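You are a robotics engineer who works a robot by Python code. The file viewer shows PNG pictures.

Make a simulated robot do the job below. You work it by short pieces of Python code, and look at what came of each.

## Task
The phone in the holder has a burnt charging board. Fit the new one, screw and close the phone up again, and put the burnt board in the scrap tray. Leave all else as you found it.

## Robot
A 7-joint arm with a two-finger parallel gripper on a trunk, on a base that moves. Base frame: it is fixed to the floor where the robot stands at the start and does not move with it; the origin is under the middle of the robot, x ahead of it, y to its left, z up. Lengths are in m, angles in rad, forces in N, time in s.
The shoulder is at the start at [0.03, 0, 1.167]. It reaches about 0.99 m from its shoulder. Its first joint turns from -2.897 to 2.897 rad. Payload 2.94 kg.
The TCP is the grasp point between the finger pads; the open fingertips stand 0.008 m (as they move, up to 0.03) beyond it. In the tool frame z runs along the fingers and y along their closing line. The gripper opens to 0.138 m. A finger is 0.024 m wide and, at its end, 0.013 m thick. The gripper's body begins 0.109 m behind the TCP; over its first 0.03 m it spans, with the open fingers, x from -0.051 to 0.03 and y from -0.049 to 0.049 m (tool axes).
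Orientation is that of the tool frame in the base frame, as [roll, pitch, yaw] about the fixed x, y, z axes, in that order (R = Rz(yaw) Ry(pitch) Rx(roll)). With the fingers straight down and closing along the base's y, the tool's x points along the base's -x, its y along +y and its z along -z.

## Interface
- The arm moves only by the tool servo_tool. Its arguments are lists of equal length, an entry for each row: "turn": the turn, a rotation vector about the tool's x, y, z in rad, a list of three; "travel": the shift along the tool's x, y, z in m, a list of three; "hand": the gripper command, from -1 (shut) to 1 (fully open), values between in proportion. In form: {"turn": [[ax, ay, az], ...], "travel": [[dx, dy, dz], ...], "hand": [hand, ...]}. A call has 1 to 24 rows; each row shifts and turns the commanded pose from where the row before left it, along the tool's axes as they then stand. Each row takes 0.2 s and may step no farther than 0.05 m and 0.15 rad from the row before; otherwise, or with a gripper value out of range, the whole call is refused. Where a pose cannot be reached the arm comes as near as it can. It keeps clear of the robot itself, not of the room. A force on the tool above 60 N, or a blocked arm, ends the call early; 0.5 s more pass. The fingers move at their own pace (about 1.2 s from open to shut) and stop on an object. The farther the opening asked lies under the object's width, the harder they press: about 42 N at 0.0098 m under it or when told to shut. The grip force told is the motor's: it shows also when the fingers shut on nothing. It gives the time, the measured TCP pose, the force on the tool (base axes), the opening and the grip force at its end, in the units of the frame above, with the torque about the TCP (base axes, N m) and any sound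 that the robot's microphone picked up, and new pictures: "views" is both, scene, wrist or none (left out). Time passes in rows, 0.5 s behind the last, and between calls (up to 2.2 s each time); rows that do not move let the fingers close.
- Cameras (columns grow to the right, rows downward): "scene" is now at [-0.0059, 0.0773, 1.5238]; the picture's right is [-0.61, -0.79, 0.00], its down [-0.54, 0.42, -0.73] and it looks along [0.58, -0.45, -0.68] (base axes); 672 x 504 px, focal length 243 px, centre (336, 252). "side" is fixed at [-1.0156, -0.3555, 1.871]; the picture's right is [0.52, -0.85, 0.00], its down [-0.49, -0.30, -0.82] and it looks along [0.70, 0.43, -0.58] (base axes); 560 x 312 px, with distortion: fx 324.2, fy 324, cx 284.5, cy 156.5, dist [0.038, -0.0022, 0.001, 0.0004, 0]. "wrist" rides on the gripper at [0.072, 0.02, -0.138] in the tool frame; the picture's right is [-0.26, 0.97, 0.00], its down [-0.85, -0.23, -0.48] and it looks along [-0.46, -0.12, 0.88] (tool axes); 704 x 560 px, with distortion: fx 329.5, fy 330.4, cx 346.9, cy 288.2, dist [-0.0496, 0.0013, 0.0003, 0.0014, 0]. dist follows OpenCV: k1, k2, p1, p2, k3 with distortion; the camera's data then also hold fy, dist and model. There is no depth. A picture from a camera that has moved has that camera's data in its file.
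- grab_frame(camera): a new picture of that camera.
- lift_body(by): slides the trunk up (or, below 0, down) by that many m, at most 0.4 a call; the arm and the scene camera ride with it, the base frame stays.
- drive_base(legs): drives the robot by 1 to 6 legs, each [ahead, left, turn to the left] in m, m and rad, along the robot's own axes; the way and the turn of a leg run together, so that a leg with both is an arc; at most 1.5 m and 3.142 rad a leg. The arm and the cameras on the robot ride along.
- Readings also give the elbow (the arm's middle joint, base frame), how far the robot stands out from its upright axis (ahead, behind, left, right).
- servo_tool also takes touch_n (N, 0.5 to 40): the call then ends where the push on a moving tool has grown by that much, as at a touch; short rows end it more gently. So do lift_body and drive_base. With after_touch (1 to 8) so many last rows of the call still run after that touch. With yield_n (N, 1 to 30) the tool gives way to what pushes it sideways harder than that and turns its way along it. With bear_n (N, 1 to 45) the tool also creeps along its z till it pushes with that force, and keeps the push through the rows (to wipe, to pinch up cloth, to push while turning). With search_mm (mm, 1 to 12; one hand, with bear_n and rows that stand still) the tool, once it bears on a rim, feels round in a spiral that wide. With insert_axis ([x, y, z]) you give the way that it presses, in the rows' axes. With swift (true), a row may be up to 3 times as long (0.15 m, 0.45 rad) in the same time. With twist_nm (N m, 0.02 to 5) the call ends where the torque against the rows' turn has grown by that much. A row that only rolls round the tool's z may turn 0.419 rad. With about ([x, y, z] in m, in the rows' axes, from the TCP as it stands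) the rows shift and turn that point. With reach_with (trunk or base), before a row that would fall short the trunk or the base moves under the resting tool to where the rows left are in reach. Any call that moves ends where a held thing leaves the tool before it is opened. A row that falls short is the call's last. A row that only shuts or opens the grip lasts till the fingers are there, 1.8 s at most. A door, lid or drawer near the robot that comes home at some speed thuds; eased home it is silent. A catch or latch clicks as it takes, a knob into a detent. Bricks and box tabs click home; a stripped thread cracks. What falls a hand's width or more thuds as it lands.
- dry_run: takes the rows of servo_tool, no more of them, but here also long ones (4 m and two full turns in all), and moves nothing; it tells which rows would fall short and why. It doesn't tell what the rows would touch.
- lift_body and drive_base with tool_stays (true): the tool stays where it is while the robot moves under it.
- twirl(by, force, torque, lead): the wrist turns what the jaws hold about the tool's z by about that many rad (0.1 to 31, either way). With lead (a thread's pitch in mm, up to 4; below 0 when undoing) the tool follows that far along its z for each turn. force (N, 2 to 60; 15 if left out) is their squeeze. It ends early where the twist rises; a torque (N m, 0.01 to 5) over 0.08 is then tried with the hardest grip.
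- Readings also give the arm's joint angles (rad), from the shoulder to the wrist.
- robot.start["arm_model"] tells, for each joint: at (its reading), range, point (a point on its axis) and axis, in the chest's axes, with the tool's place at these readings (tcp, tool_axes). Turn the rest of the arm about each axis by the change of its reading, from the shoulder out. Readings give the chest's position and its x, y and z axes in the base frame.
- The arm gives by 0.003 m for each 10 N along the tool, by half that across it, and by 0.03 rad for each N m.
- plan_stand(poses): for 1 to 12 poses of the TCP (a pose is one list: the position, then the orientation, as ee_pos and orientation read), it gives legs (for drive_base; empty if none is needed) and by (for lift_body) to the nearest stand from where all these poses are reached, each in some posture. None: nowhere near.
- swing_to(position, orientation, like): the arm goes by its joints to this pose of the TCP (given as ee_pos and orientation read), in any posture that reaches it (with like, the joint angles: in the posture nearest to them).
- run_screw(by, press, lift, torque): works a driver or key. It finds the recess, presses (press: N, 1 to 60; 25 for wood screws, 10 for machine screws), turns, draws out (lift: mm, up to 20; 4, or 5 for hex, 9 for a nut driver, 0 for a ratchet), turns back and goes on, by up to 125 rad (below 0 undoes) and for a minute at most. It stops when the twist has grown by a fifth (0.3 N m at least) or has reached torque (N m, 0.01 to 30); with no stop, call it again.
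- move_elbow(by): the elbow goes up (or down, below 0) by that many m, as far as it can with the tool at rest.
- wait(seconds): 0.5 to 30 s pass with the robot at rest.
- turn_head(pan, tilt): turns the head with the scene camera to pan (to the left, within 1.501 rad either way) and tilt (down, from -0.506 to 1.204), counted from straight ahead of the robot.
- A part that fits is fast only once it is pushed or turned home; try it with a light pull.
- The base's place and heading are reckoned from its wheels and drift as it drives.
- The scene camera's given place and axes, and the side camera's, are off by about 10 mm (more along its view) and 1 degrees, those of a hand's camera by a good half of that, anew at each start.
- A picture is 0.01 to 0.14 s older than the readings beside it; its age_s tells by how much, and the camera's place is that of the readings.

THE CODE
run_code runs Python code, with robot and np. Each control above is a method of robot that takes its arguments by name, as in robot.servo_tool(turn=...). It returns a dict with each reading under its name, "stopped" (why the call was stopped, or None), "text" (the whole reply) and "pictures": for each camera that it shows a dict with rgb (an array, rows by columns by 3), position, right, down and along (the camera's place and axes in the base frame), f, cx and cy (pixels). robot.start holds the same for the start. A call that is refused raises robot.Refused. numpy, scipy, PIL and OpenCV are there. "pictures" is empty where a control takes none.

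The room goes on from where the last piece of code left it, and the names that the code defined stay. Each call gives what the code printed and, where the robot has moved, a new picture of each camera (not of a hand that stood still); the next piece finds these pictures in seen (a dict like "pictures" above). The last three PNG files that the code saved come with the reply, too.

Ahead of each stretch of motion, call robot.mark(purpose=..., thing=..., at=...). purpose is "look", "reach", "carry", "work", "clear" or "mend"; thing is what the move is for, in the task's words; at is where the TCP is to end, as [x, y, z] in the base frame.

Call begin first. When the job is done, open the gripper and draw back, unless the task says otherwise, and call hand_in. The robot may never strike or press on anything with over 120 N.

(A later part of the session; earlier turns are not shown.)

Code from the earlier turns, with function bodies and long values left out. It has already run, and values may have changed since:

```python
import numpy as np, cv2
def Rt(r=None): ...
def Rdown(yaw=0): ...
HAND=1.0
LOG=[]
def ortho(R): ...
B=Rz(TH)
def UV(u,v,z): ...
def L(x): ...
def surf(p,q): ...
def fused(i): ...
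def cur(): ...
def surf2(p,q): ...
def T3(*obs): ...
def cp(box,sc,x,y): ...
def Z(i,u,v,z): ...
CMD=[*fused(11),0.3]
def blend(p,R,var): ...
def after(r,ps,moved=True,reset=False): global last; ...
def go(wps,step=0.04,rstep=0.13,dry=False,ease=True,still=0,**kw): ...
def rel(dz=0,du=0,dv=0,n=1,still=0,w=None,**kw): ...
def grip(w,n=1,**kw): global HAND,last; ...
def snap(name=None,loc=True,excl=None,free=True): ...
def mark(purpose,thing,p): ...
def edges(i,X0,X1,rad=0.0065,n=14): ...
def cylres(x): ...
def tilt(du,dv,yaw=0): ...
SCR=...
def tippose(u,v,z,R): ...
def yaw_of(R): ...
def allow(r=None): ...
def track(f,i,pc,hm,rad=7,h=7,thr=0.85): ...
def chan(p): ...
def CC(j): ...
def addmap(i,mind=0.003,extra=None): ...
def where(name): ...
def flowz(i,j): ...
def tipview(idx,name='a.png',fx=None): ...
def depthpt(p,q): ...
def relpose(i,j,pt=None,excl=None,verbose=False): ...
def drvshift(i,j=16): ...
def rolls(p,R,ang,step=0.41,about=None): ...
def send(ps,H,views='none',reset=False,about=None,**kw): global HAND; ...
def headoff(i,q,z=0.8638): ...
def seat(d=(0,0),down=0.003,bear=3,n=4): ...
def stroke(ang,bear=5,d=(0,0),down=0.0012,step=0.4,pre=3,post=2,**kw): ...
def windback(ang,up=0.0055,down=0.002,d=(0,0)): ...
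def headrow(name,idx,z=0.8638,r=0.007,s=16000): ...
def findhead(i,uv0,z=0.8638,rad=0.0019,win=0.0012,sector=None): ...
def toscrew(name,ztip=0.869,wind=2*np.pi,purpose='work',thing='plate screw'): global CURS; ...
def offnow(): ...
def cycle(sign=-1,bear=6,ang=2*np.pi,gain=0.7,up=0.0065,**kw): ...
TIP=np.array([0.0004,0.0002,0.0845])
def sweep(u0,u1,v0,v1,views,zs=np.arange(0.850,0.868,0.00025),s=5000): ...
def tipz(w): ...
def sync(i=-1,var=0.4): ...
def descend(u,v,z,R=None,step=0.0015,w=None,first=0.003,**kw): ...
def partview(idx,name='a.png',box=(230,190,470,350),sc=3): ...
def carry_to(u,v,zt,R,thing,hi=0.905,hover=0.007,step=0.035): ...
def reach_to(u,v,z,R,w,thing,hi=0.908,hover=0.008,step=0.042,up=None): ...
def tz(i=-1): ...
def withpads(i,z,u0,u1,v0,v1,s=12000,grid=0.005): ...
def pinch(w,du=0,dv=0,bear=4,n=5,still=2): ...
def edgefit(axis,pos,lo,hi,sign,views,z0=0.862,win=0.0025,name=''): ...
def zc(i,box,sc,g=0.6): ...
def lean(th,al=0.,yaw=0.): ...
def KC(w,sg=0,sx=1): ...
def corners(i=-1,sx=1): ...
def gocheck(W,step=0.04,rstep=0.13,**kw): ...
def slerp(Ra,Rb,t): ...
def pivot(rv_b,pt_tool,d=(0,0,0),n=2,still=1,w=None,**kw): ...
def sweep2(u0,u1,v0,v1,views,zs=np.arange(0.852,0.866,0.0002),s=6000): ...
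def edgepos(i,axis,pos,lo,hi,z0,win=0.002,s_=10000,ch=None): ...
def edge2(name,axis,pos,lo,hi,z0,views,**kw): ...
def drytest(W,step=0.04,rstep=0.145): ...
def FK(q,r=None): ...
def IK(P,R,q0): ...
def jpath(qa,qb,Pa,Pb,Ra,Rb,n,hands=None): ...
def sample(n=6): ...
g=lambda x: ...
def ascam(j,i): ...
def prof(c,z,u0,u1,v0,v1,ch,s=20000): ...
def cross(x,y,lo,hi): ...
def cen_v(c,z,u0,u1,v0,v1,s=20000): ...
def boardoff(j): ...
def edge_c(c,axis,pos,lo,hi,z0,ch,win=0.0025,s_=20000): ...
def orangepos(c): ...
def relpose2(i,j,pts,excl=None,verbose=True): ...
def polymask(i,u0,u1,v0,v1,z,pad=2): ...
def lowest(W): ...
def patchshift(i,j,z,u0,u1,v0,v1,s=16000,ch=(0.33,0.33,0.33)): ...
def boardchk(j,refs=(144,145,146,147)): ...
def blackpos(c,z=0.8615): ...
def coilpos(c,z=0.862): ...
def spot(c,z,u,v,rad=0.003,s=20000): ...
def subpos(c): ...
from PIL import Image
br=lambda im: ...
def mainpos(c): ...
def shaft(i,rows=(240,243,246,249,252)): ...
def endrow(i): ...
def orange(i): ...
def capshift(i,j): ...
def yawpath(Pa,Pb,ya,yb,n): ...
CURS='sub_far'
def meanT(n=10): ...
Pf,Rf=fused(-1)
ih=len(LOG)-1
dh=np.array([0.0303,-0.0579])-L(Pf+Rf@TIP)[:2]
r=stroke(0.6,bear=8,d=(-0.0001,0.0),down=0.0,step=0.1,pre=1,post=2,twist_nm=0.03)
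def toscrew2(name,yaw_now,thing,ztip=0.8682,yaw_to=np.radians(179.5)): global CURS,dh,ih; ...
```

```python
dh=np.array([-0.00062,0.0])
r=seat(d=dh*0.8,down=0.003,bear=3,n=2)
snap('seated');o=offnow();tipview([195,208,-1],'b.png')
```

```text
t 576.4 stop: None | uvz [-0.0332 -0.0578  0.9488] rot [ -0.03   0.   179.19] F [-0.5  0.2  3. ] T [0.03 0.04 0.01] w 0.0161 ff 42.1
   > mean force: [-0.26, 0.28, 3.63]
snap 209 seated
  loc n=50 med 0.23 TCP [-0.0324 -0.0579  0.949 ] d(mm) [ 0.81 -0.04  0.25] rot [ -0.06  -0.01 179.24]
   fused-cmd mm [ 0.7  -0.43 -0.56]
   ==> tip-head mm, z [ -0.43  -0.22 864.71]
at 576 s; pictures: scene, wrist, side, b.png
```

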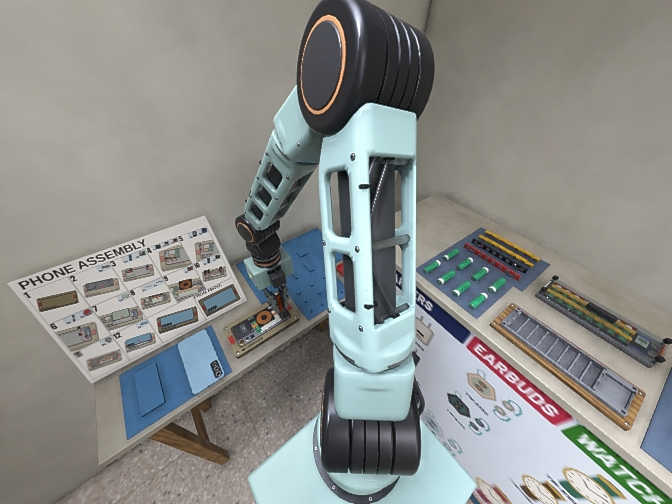

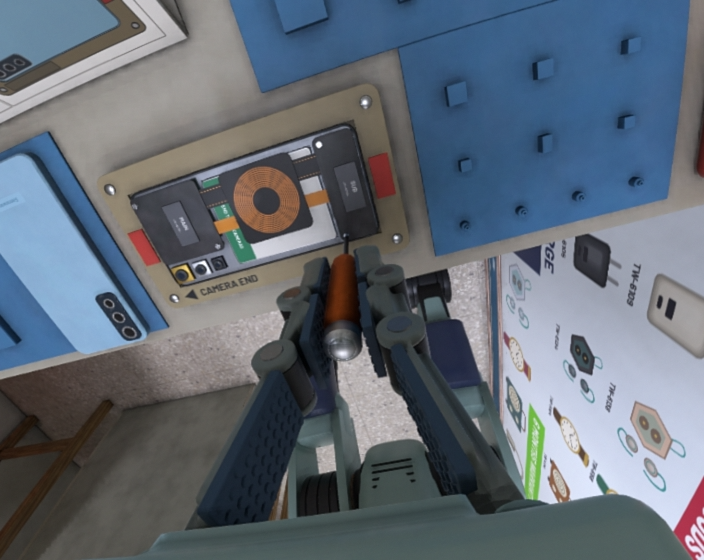

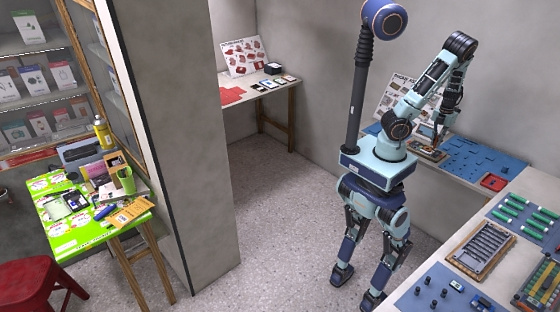

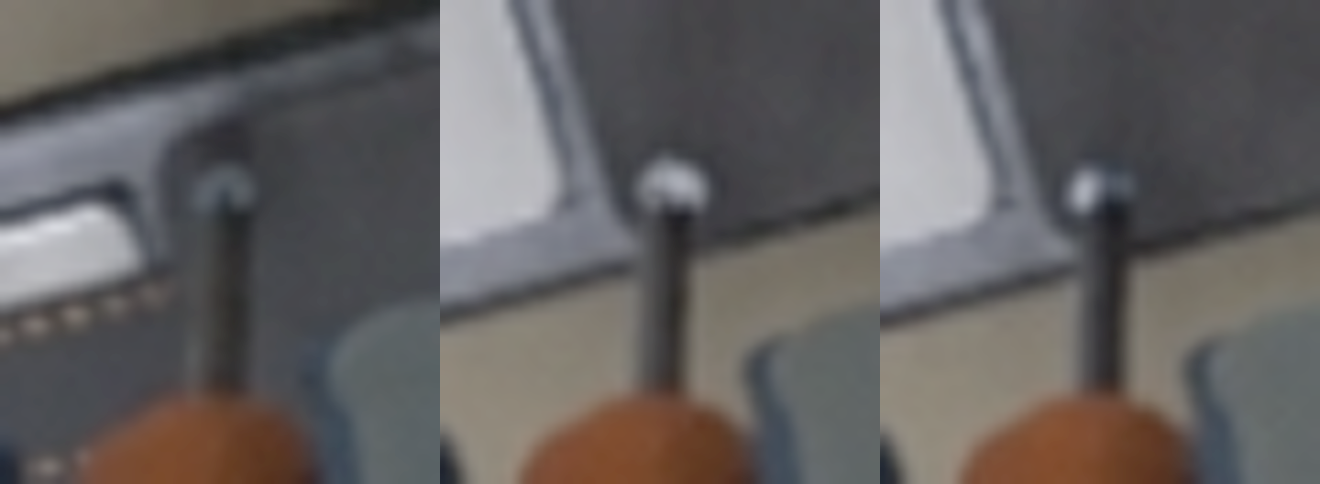

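```python
def cycle2(bear=6,ang=2*np.pi,gain=0.65,up=0.007,pre_d=(0,0),**kw):
    r=windback(-ang,up=up,d=pre_d)
    if r['stopped']: return r,None
    snap('wound back');o=offnow();print('   orange',round(orange(-1),2))
    d=np.clip(-o[:2]/1000,-0.002,0.002)*gain
    r=stroke(ang,d=d,down=0.002,bear=bear,**kw);snap('stroke end')
    o=offnow() if not r['stopped'] else None
    print('   orange',round(orange(-1),2));return r,o
print(orange(208))
r=stroke(2*np.pi,bear=6,d=(0.00015,0.0002),down=0.0003,pre=1,post=2,twist_nm=0.04)
snap('stroke end');o=offnow();print(orange(-1))
if not r['stopped'] and np.hypot(*o[:2])<1.0 and o[2]<864.6:
    r,o=cycle2(6,twist_nm=0.04)
tipview([209,-3,-2,-1],'b.png')
```

```text
253.47620975611147
t 580.7 stop: None | uvz [-0.0327 -0.0569  0.9482] rot [  0.38  -0.06 179.65] F [-1.1 -0.4  6.9] T [-0.09  0.11 -0.01] w 0.0161 ff 41.8
   > mean force: [-1.49, -0.81, 5.23]
snap 210 stroke end
  loc n=53 med 0.22 TCP [-0.0319 -0.0571  0.9488] d(mm) [ 0.81 -0.14  0.63] rot [  0.37  -0.14 179.6 ]
   fused-cmd mm [ 1.11  0.18 -0.47]
   ==> tip-head mm, z [ -0.12  -0.08 864.37]
253.4005484543584
t 585.0 stop: None | uvz [-0.0322 -0.0577  0.9494] rot [  0.26  -0.06 179.3 ] F [ 1.1 -0.6 -1.2] T [ 0.02  0.03 -0.01] w 0.0161 ff 41.6
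   meas-cmd mm [ 0.76 -0.48 -4.91]
snap 211 wound back
  loc n=53 med 0.23 TCP [-0.032  -0.0574  0.951 ] d(mm) [0.23 0.37 1.62] rot [  0.24  -0.02 179.32]
   fused-cmd mm [ 0.76  0.03 -1.81]
   ==> tip-head mm, z [ -0.11  -0.13 866.59]
   orange 253.38
t 589.8 stop: None | uvz [-0.0318 -0.0582  0.947 ] rot [ -0.09  -0.23 179.53] F [-0.4  0.9  5.1] T [0.04 0.04 0.  ] w 0.0161 ff 42.7
   > mean force: [-0.85, 0.29, 6.49]
snap 212 stroke end
  loc n=50 med 0.24 TCP [-0.0312 -0.058   0.9475] d(mm) [0.53 0.27 0.47] rot [  0.01  -0.28 179.63]
   fused-cmd mm [ 1.46 -0.64 -3.37]
   ==> tip-head mm, z [  0.41  -0.34 863.13]
   orange 253.31
at 590 s; pictures: scene, wrist, side, b.png
```

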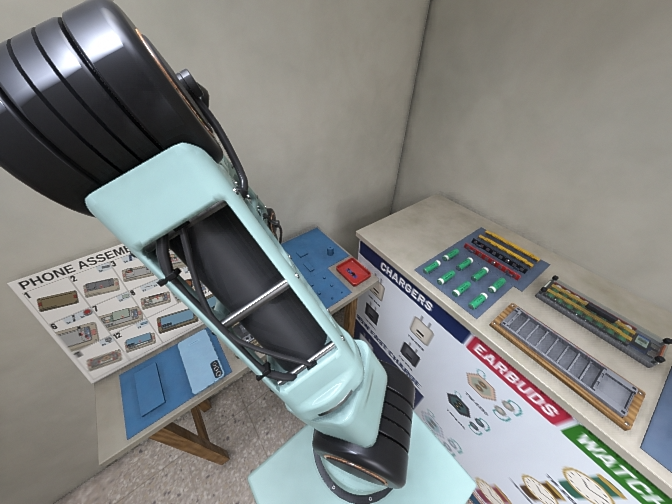

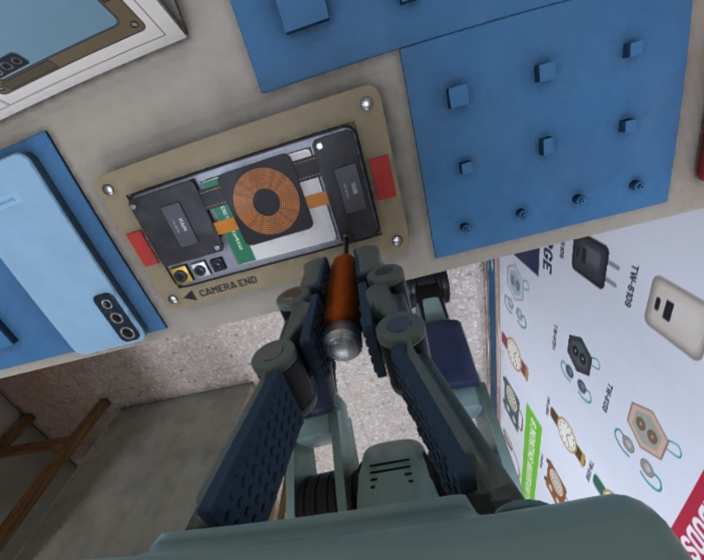

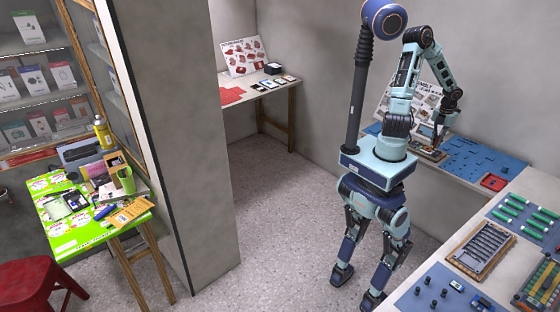

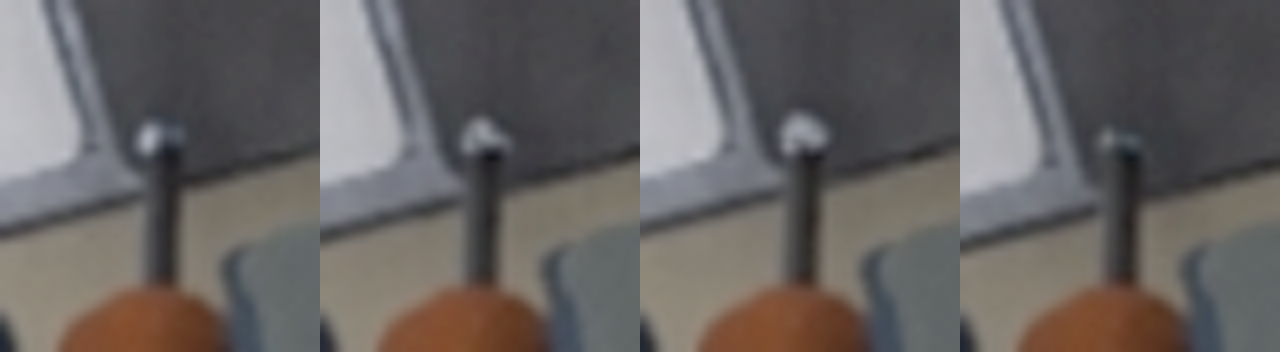

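```python
Image.fromarray(np.vstack([headrow(CURS,[37,38,40,42,44,46],z=0.8638),headrow(CURS,[47,208,209,210,211,212],z=0.8638)])).save('a.png')
tipview([38,40,42,44,46,48],'b.png')
for i in (38,40,42,44,46,48,209,210,212):
    e=relpose(37,i);print(i,e,round(orange(i),2),L(fused(i)[0])[2].round(5))
```

```text
38 [-0.45  0.37 -4.92] 255.83 0.94753
40 [-0.14  0.   -4.68] 255.74 0.94781
42 [-0.65 -0.05 -5.22] 255.57 0.94722
44 [-0.64  0.01 -4.71] 255.47 0.94782
46 [-0.03 -0.41 -3.55] 255.32 0.9489
48 [-0.53 -0.15 -3.49] 255.36 0.94898
209 [-2.32  0.1  -3.39] 253.36 0.94905
210 [-1.99  0.22 -3.71] 253.4 0.94883
212 [-1.46 -0.04 -4.92] 253.31 0.94747
at 590 s; pictures: a.png, b.png
```

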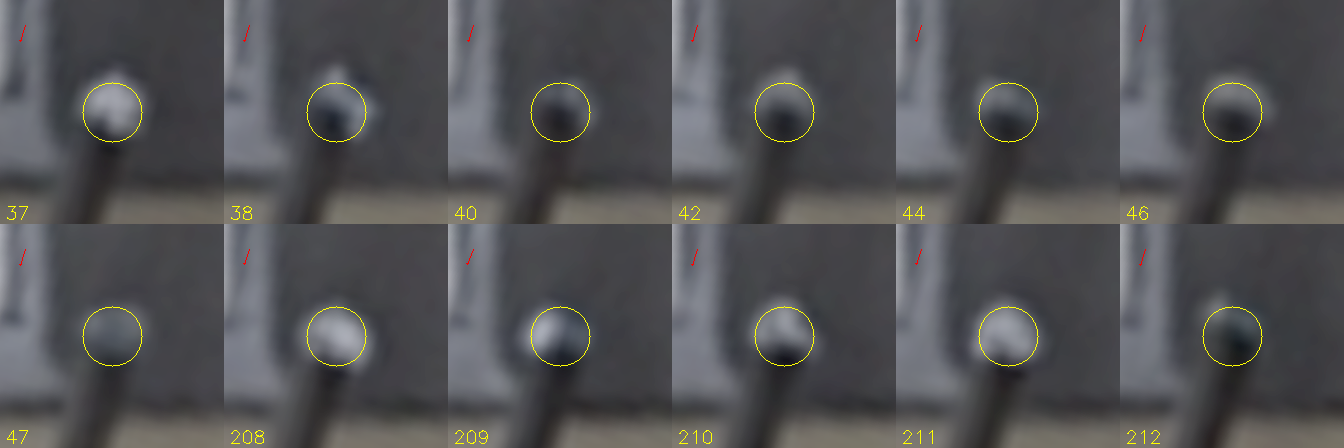

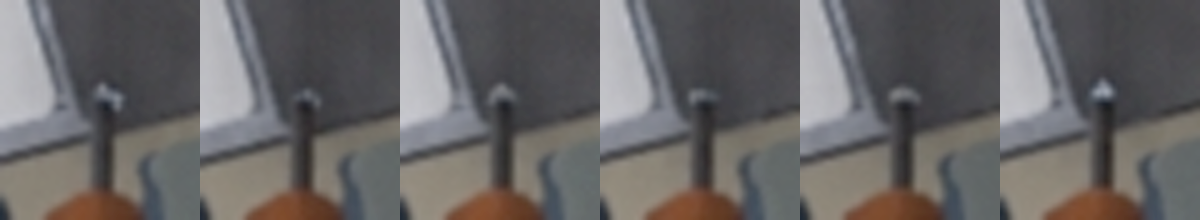

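```python
def stroke2(parts,bear=6,d=(0,0),down=0.002,pre=3,post=2,**kw):
    P1=CMD[0]+B@np.array([d[0],d[1],-down]);ps=[(P1,CMD[1])]*pre
    for ang,step in parts: ps+=rolls(*ps[-1],ang,step)
    ps+=[ps[-1]]*post
    return send(ps,[HAND]*len(ps),bear_n=bear,about=TIP,**kw)
def third(up=0.008,pre_d=(0,0)):
    r=windback(-2*np.pi,up=up,d=pre_d);snap('wound back');o=offnow()
    if np.hypot(*o[:2])>2.0 or o[2]<864.6: print('check');return r,o
    d=np.clip(-o[:2]/1000,-0.002,0.002)*0.65
    r=stroke2([(2*np.pi-1.19,0.4),(1.19,0.2)],bear=6,d=d,down=max(0.001,(o[2]-864.6)/1000),twist_nm=0.03);snap('stroke end')
    o=offnow() if not r['stopped'] else None
    print('   orange',round(orange(-1),2));return r,o
r,o=third()
tipview([212,-2,-1],'b.png')
```

```text
t 594.0 stop: None | uvz [-0.0332 -0.0582  0.9503] rot [  0.09   0.   179.42] F [-0.2  0.  -0.5] T [ 0.02  0.04 -0.02] w 0.0161 ff 41.7
   meas-cmd mm [-0.56 -0.84 -6.53]
snap 213 wound back
  loc n=51 med 0.22 TCP [-0.0315 -0.0583  0.9506] d(mm) [ 1.73 -0.18  0.28] rot [  0.17  -0.   179.4 ]
   fused-cmd mm [ 1.32 -0.8  -4.5 ]
   ==> tip-head mm, z [  0.54  -1.07 866.28]
t 599.4 stop: None | uvz [-0.0319 -0.057   0.9468] rot [  0.09  -0.29 179.7 ] F [-1.4 -0.9  5.7] T [-0.04  0.05 -0.02] w 0.0161 ff 41.4
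   > mean force: [-0.94, -0.51, 5.73]
snap 214 stroke end
  loc n=50 med 0.22 TCP [-0.0316 -0.0574  0.9482] d(mm) [ 0.36 -0.33  1.36] rot [  0.21  -0.34 179.71]
   fused-cmd mm [ 1.62 -0.5  -5.23]
   ==> tip-head mm, z [ -0.08  -0.1  863.82]
   orange 253.26
at 599 s; pictures: scene, wrist, side, b.png
```

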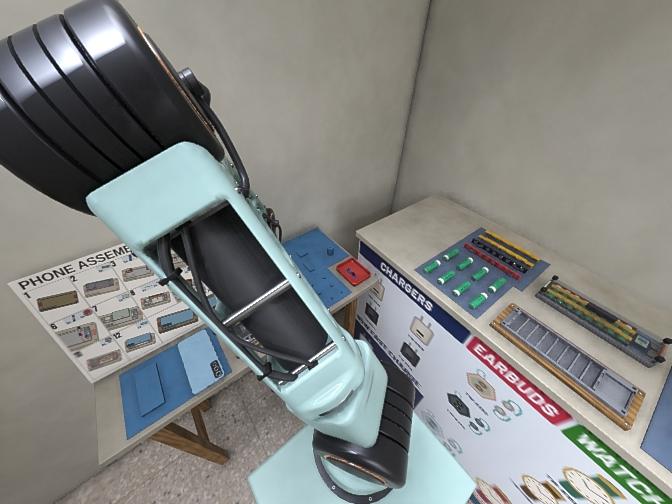

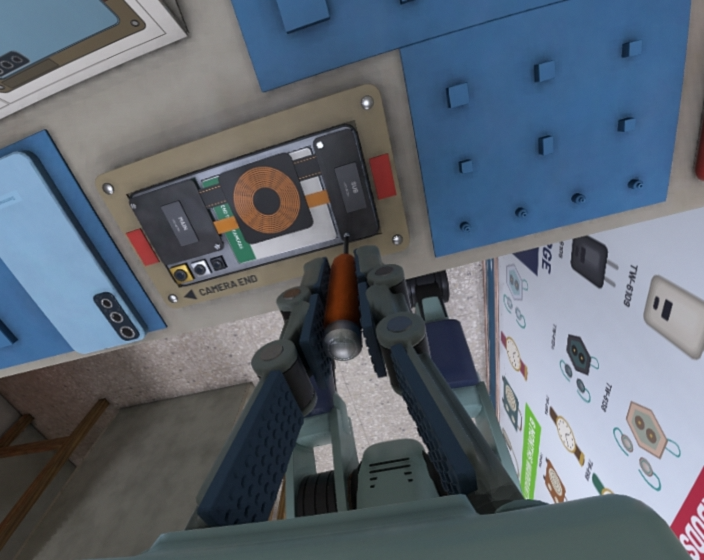

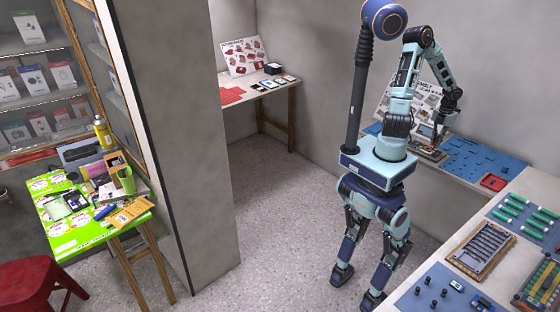

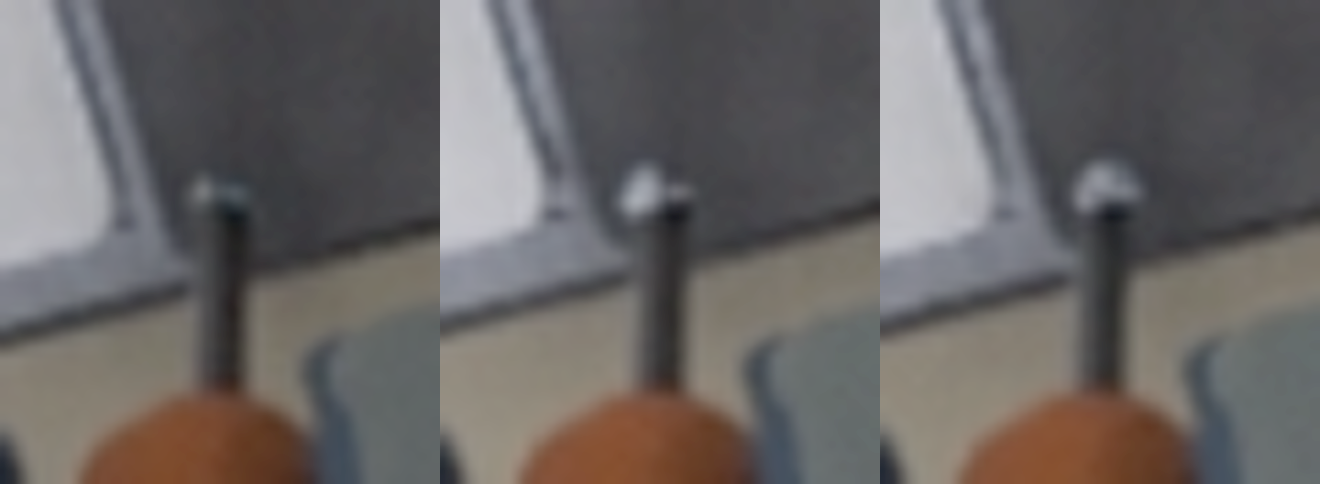

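```python
def fourth(up=0.007,pre_d=(0,0),zs=863.7):
    r=windback(-2*np.pi,up=up,d=pre_d);snap('wound back');o=offnow()
    if np.hypot(*o[:2])>2.0 or o[2]<zs+0.5: print('check');return r,o
    d=np.clip(-o[:2]/1000,-0.002,0.002)*0.75
    r=seat(d=d,down=max(0.001,(o[2]-zs-0.3)/1000),bear=8,n=2);snap('seated');o=offnow();return r,o
dh=dh+np.array([0.00015,-0.0001])
r,o=fourth()
if np.hypot(*o[:2])<0.7 and o[2]<864.2:
    r=stroke2([(2.4,0.12)],bear=8,d=-o[:2]/1000*0.4,down=0.0,pre=1,post=2,twist_nm=0.03);t=where('tight?');print(findhead(-1,SCR[CURS]))
tipview([214,-3,-2,-1],'b.png')
```

```text
t 603.6 stop: None | uvz [-0.0333 -0.0572  0.951 ] rot [  0.02  -0.11 179.25] F [ 0.7  0.  -0.4] T [-0.01  0.01 -0.01] w 0.0161 ff 41.6
   meas-cmd mm [-0.13 -0.39 -7.39]
snap 215 wound back
  loc n=55 med 0.25 TCP [-0.0317 -0.0577  0.9507] d(mm) [ 1.66 -0.44 -0.32] rot [  0.1   -0.07 179.22]
   fused-cmd mm [ 1.56 -0.73 -5.86]
   ==> tip-head mm, z [  0.07  -0.18 866.23]
t 604.6 stop: None | uvz [-0.0316 -0.0573  0.9478] rot [  0.09   0.   179.7 ] F [-0.8 -0.5  9. ] T [-0.03  0.06  0.  ] w 0.0161 ff 41.4
   > mean force: [-1.1, -0.05, 10.82]
snap 216 seated
  loc n=51 med 0.19 TCP [-0.0315 -0.0573  0.9482] d(mm) [ 0.11 -0.02  0.45] rot [  0.14  -0.08 179.65]
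   fused-cmd mm [ 1.74 -0.46 -6.05]
   ==> tip-head mm, z [  0.21   0.22 863.9 ]
t 606.0 stop: stopped in row 4: the torque grew by the amount asked; the commanded pose is now the measured one | uvz [-0.0327 -0.0563  0.947 ] rot [  0.03   0.17 167.5 ] F [ 0.6 -0.5  0.2] T [-0.02  0.01  0.  ] w 0.0161 ff 41.8
snap 217 tight?
  loc n=39 med 0.39 TCP [-0.031  -0.0574  0.9482] d(mm) [ 1.68 -1.14  1.21] rot [  0.1    0.21 167.39]
   fused-cmd mm [ 1.69 -1.17 -6.09]
   tip [-0.0297 -0.0584  0.864 ] off mm [ 1.56 -0.49]
[-0.0314 -0.0589]
at 606 s; pictures: scene, wrist, side, b.png
```

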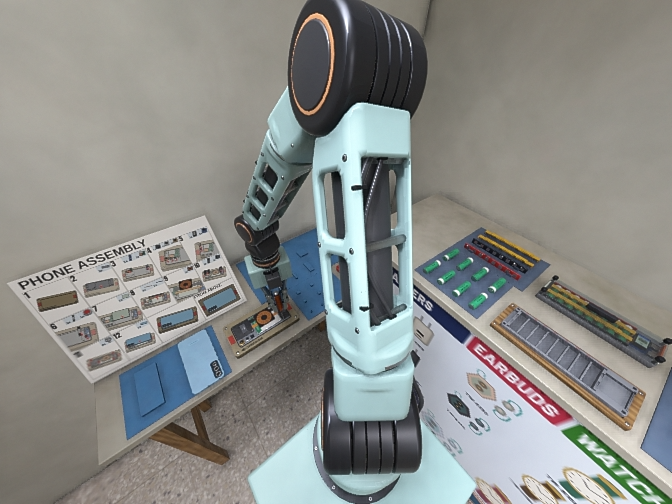

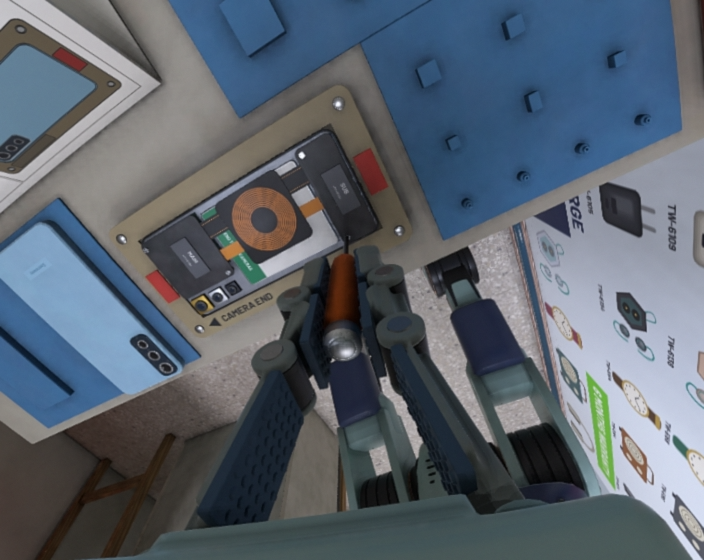

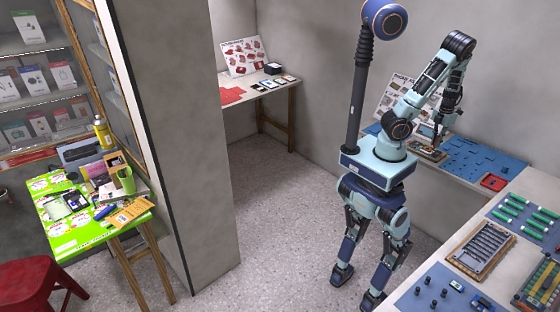

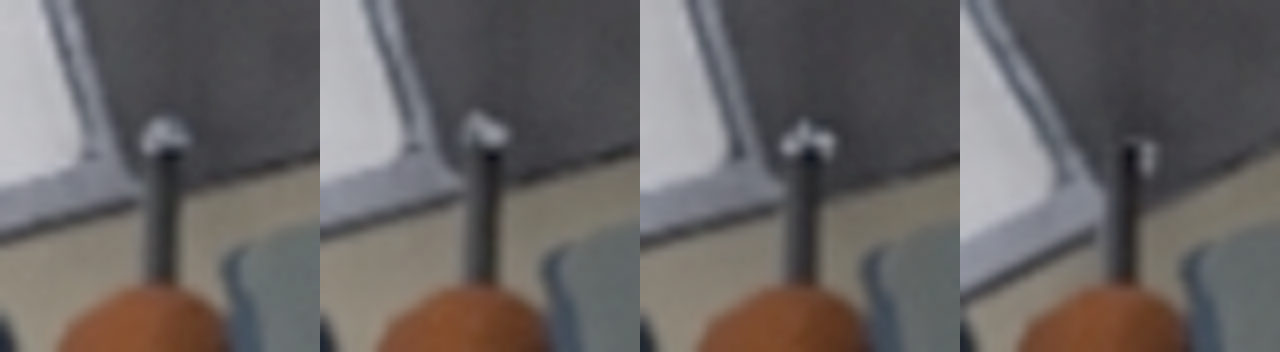

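```python
TIP[2]=0.0845
t=toscrew2('main_near',np.radians(167.45),'MAIN plate screw (near)',ztip=0.870)
Image.fromarray(np.vstack([headrow(CURS,[49,56,-1],z=0.8650)])).save('a.png');tipview([49,56,-1],'b.png');print(orange(-1))
```

```text
t 607.4 stop: None | uvz [-0.0147  0.0342  0.9545] rot [ -0.09  -0.29 179.53] F [ 0.4  0.7 -0.5] T [0.03 0.01 0.  ] w 0.0161 ff 41.7
   meas-cmd mm [-0.65  0.08  0.  ]
[0.456, 0.473, 0.682, 2.138, -0.466, 0.684, -2.594]
snap 218 over main_near
  loc n=26 med 0.33 TCP [-0.0142  0.0341  0.9542] d(mm) [ 0.56 -0.08 -0.28] rot [ -0.16  -0.26 179.53]
   fused-cmd mm [ 0.14 -0.02 -0.28]
   tip [-0.0135  0.0338  0.8697] off mm [-0.47  0.24]
head [-0.0128  0.0333] dh mm [ 0.6425 -0.5766]
253.20143657589452
at 607 s; pictures: scene, wrist, side, a.png, b.png
```

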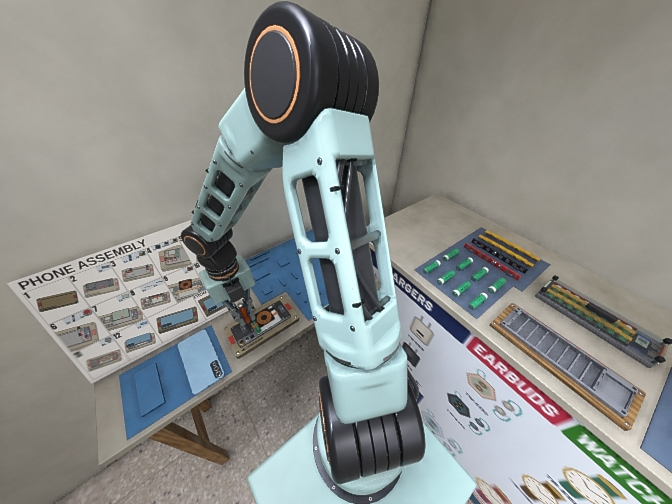

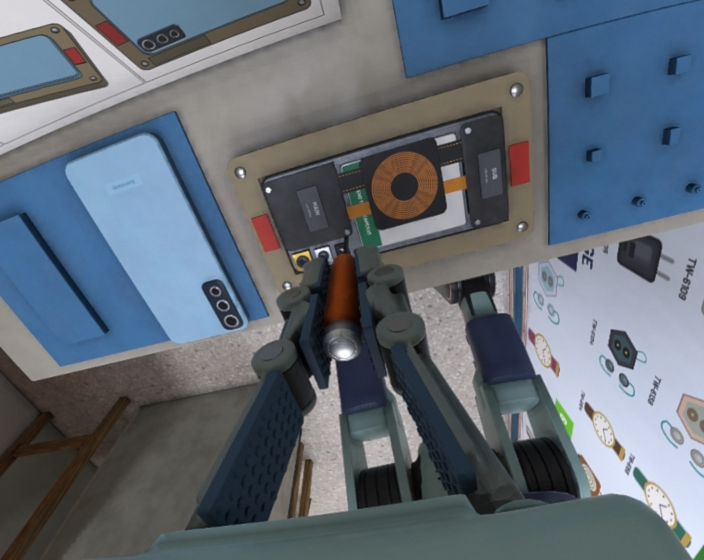

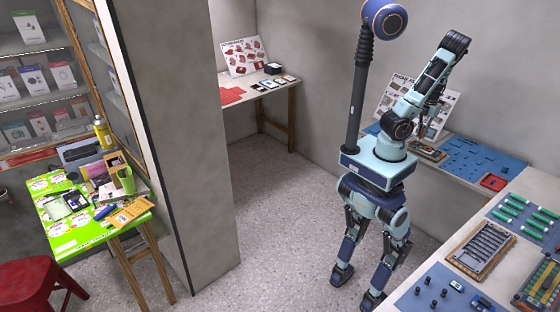

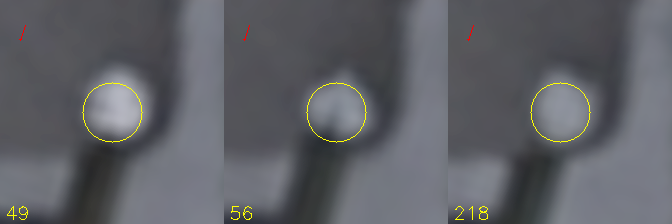

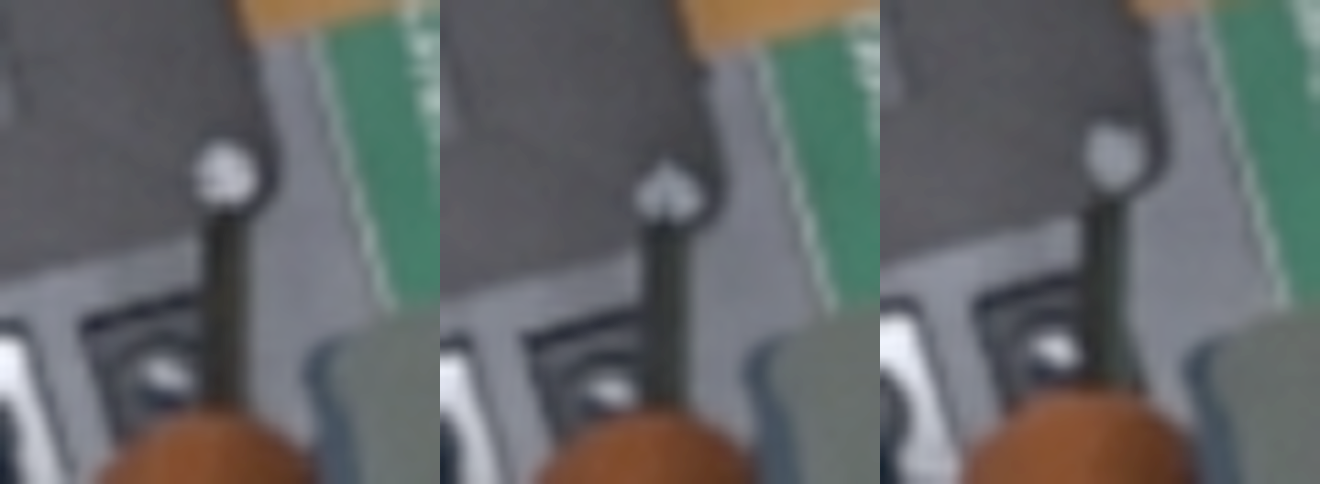

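```python
dh=dh+np.array([0.0001,-0.0001])
r=seat(d=dh*0.8,down=0.0042,bear=7,n=2)
snap('seated');o=offnow()
if np.hypot(*o[:2])<0.75:
    r=stroke2([(0.72,0.12),(2*np.pi-0.72,0.4)],bear=8,d=-o[:2]/1000*0.4,down=0.0,pre=1,post=2,twist_nm=0.03)
    snap('stroke end');print(orange(-1))
    if not r['stopped']: o=offnow()
tipview([218,-2,-1],'b.png')
```

```text
t 608.4 stop: None | uvz [-0.0144  0.0345  0.9495] rot [ -0.09  -0.29 179.53] F [-0.2  0.1  7.6] T [-0.01  0.05  0.01] w 0.0161 ff 41.8
   > mean force: [-0.7, 0.27, 9.97]
snap 219 seated
  loc n=24 med 0.27 TCP [-0.0134  0.0333  0.9489] d(mm) [ 1.01 -1.22 -0.56] rot [ -0.02  -0.19 179.44]
   fused-cmd mm [ 0.31 -0.32 -1.36]
   ==> tip-head mm, z [  0.17  -0.47 864.43]
t 613.6 stop: None | uvz [-0.0148  0.0344  0.9492] rot [ -0.38  -0.06 179.42] F [-1.7  0.8  7.7] T [0.03 0.05 0.02] w 0.0161 ff 41.7
   > mean force: [-0.77, 0.81, 7.75]
snap 220 stroke end
  loc n=23 med 0.27 TCP [-0.0137  0.033   0.9487] d(mm) [ 1.13 -1.39 -0.49] rot [ -0.26  -0.01 179.48]
   fused-cmd mm [ 0.12 -0.8  -1.59]
253.23812996677427
   ==> tip-head mm, z [  0.2   -0.38 864.1 ]
at 614 s; pictures: scene, wrist, side, b.png
```

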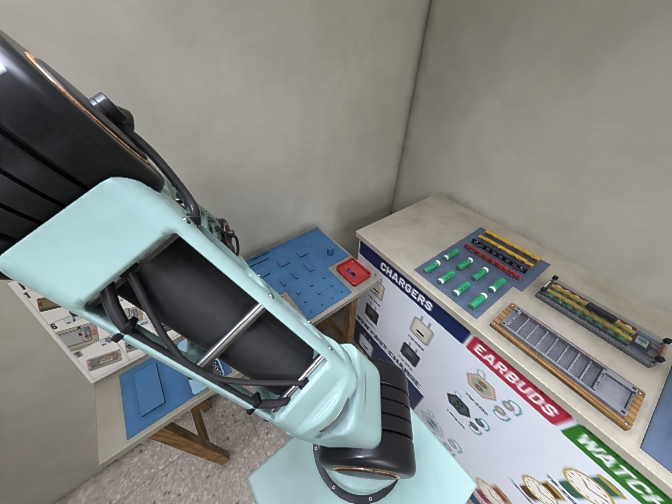

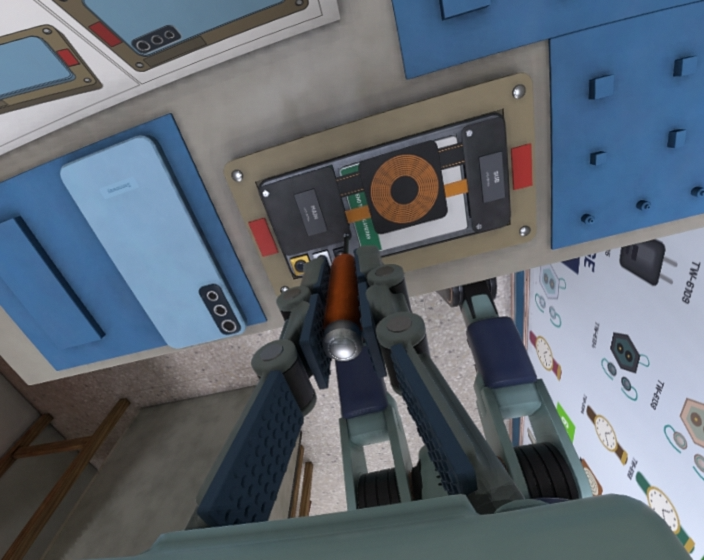

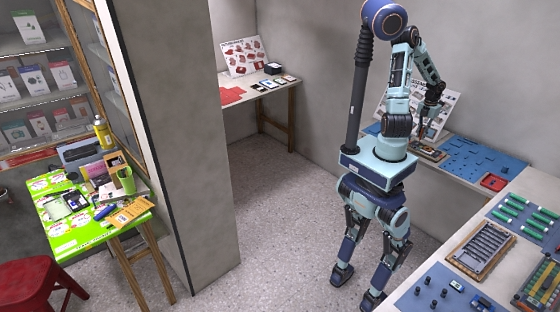

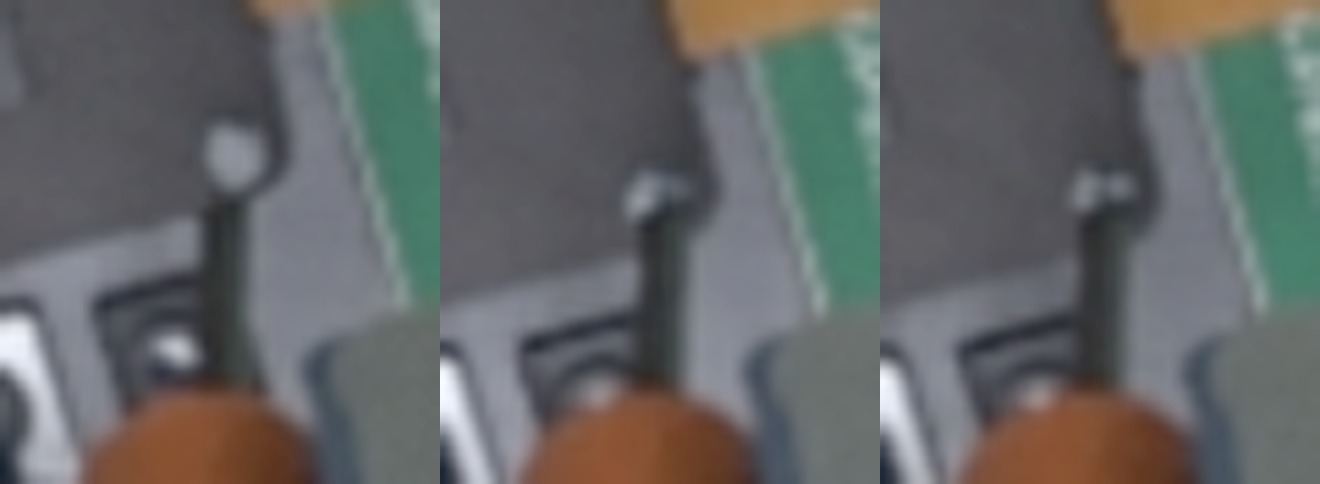

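```python
r,o=cycle2(8,up=0.0075,twist_nm=0.03)
tipview([220,-2,-1],'b.png');print(r['joint angles'],r.get("joints allow a turn about the tool's z of"))
```

```text
t 617.6 stop: None | uvz [-0.0143  0.0336  0.9516] rot [  0.03  -0.11 179.53] F [-0.6  0.8 -0.6] T [ 0.   -0.01  0.05] w 0.0161 ff 42.0
   meas-cmd mm [-0.56 -0.21 -4.2 ]
snap 221 wound back
  loc n=28 med 0.27 TCP [-0.0141  0.0336  0.9515] d(mm) [ 0.27  0.03 -0.06] rot [  0.05  -0.07 179.6 ]
   fused-cmd mm [-0.11 -0.11 -2.97]
   ==> tip-head mm, z [ -0.33  -0.14 866.94]
   orange 253.19
t 622.3 stop: None | uvz [-0.0139  0.0343  0.9478] rot [  0.15  -0.11 179.53] F [-1.3 -0.5  8.6] T [ 0.    0.05 -0.02] w 0.0161 ff 41.7
   > mean force: [-0.85, -0.35, 7.87]
snap 222 stroke end
  loc n=25 med 0.35 TCP [-0.0134  0.0338  0.9483] d(mm) [ 0.54 -0.51  0.52] rot [  0.19  -0.1  179.51]
   fused-cmd mm [ 0.33 -0.   -4.19]
   ==> tip-head mm, z [  0.27  -0.19 863.86]
   orange 253.18
[-0.824, 0.541, -0.822, 2.138, 0.607, 0.714, 2.74] [0.698, -6.283]
at 622 s; pictures: scene, wrist, side, b.png
```

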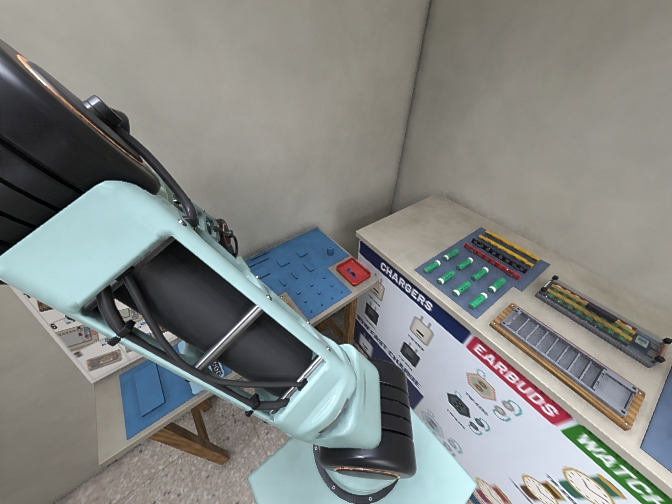

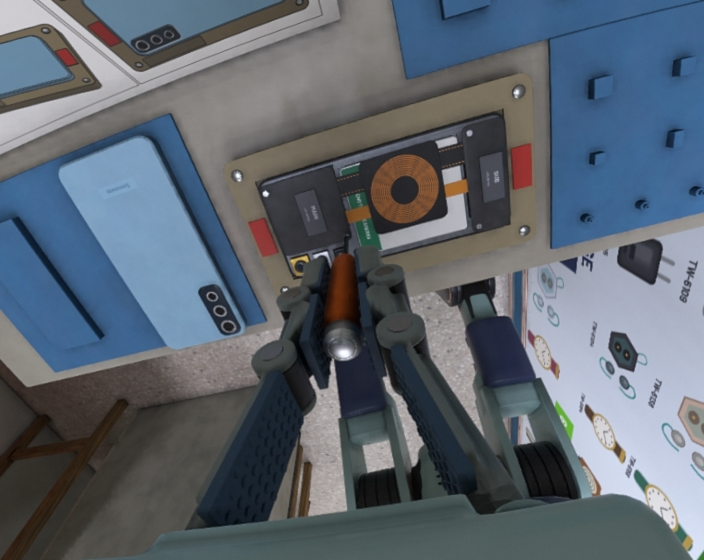

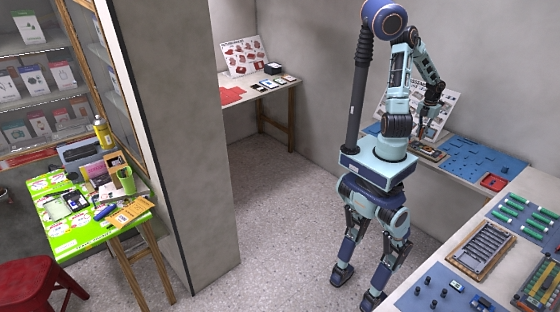

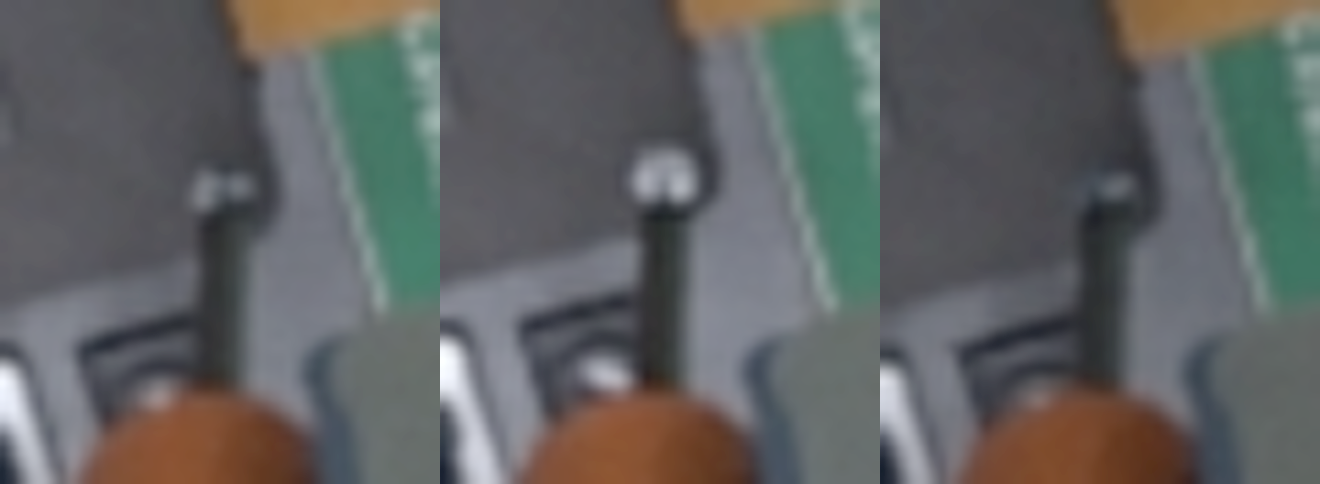

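```python
def third8(up=0.0075,zs=863.9):
    r=windback(-2*np.pi,up=up);snap('wound back');o=offnow()
    if np.hypot(*o[:2])>2.0 or o[2]<zs+0.6: print('check');return r,o
    d=np.clip(-o[:2]/1000,-0.002,0.002)*0.65
    r=stroke2([(4.48,0.41),(2*np.pi-4.48,0.181)],bear=8,d=d,down=max(0.001,(o[2]-zs-0.5)/1000),pre=2,post=1,twist_nm=0.03);snap('stroke end')
    o=offnow() if not r['stopped'] else None
    print('   orange',round(orange(-1),2));return r,o
r,o=third8()
tipview([222,-2,-1],'b.png')
```

```text
t 626.6 stop: None | uvz [-0.0143  0.0337  0.9505] rot [ -0.09  -0.23 179.42] F [ 0.7 -0.5  0.1] T [0.   0.   0.02] w 0.0161 ff 41.6
   meas-cmd mm [-0.53 -0.11 -7.51]
snap 223 wound back
  loc n=26 med 0.32 TCP [-0.0136  0.0334  0.9503] d(mm) [ 0.7  -0.34 -0.18] rot [ -0.09  -0.2  179.32]
   fused-cmd mm [ 0.31 -0.42 -5.65]
   ==> tip-head mm, z [ -0.05  -0.2  865.73]
t 631.9 stop: None | uvz [-0.0136  0.0337  0.9483] rot [ -0.26  -0.34 179.7 ] F [-1.4 -0.3  7.5] T [0.01 0.12 0.02] w 0.0161 ff 42.0
snap 224 stroke end
  loc n=25 med 0.45 TCP [-0.0136  0.0333  0.9483] d(mm) [ 0.06 -0.36 -0.04] rot [  -0.15   -0.26 -179.43]
   fused-cmd mm [ 0.27 -0.59 -6.36]
   ==> tip-head mm, z [ -0.06  -0.3  863.67]
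   orange 253.16
at 632 s; pictures: scene, wrist, side, b.png
```

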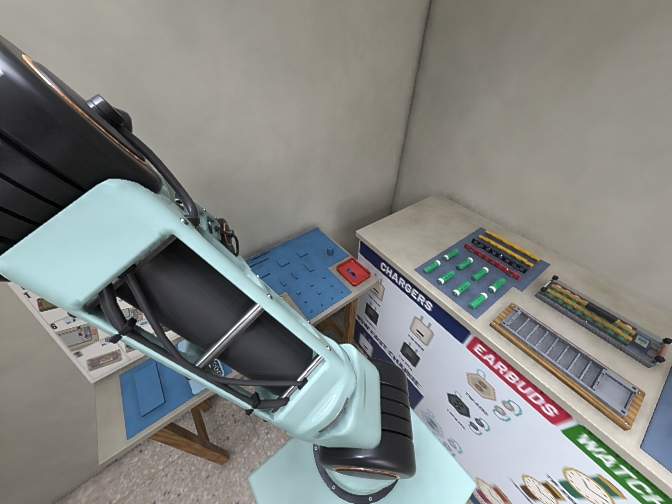

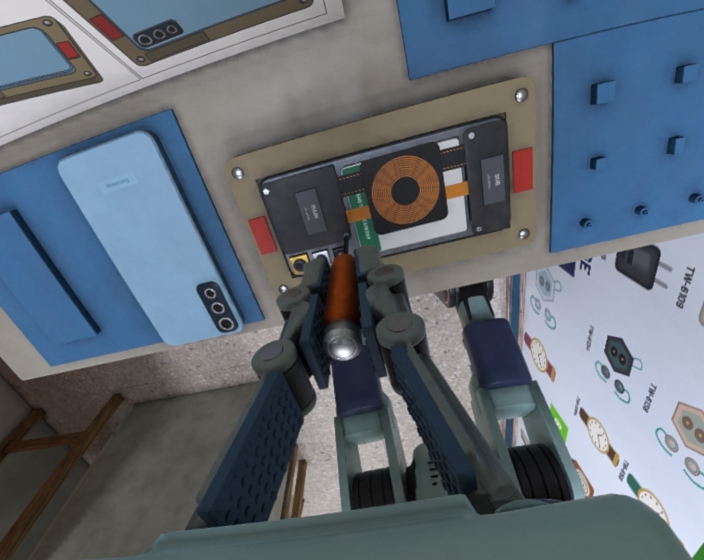

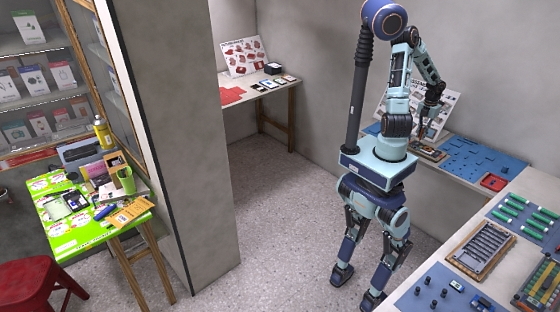

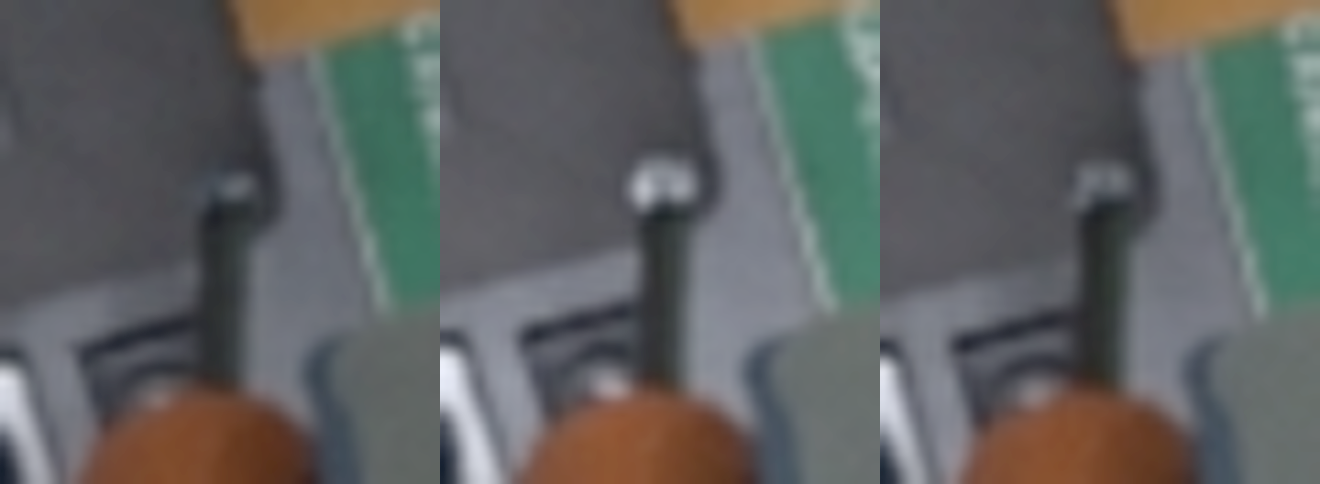

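```python
snap('rest');o=offnow()
r=stroke2([(0.6,0.1)],bear=8,d=(0,0),down=0.0,pre=1,post=2,twist_nm=0.03);t=where('tight?');print(r['joint angles'])
tipview([224,-2,-1],'b.png')
```

```text
snap 225 rest
  loc n=25 med 0.34 TCP [-0.0136  0.0333  0.9483] d(mm) [ 0.05 -0.36 -0.03] rot [  -0.16   -0.26 -179.44]
   fused-cmd mm [ 0.26 -0.59 -6.36]
   ==> tip-head mm, z [ -0.06  -0.31 863.66]
t 634.3 stop: None | uvz [-0.0141  0.0346  0.9481] rot [  0.09   0.   145.04] F [0.3 0.7 7.4] T [0.05 0.04 0.03] w 0.0161 ff 42.1
   > mean force: [-0.6, 0.06, 8.16]
snap 226 tight?
  loc n=25 med 0.18 TCP [-0.0134  0.0339  0.9482] d(mm) [ 0.68 -0.68  0.08] rot [ -0.01  -0.04 144.97]
   fused-cmd mm [-0.07 -0.54 -6.44]
   tip [-0.0129  0.0329  0.8637] off mm [ 0.13 -0.68]
[-1.087, 0.81, -1.215, 2.142, 0.99, 0.948, 3.033]
at 634 s; pictures: scene, wrist, side, b.png
```

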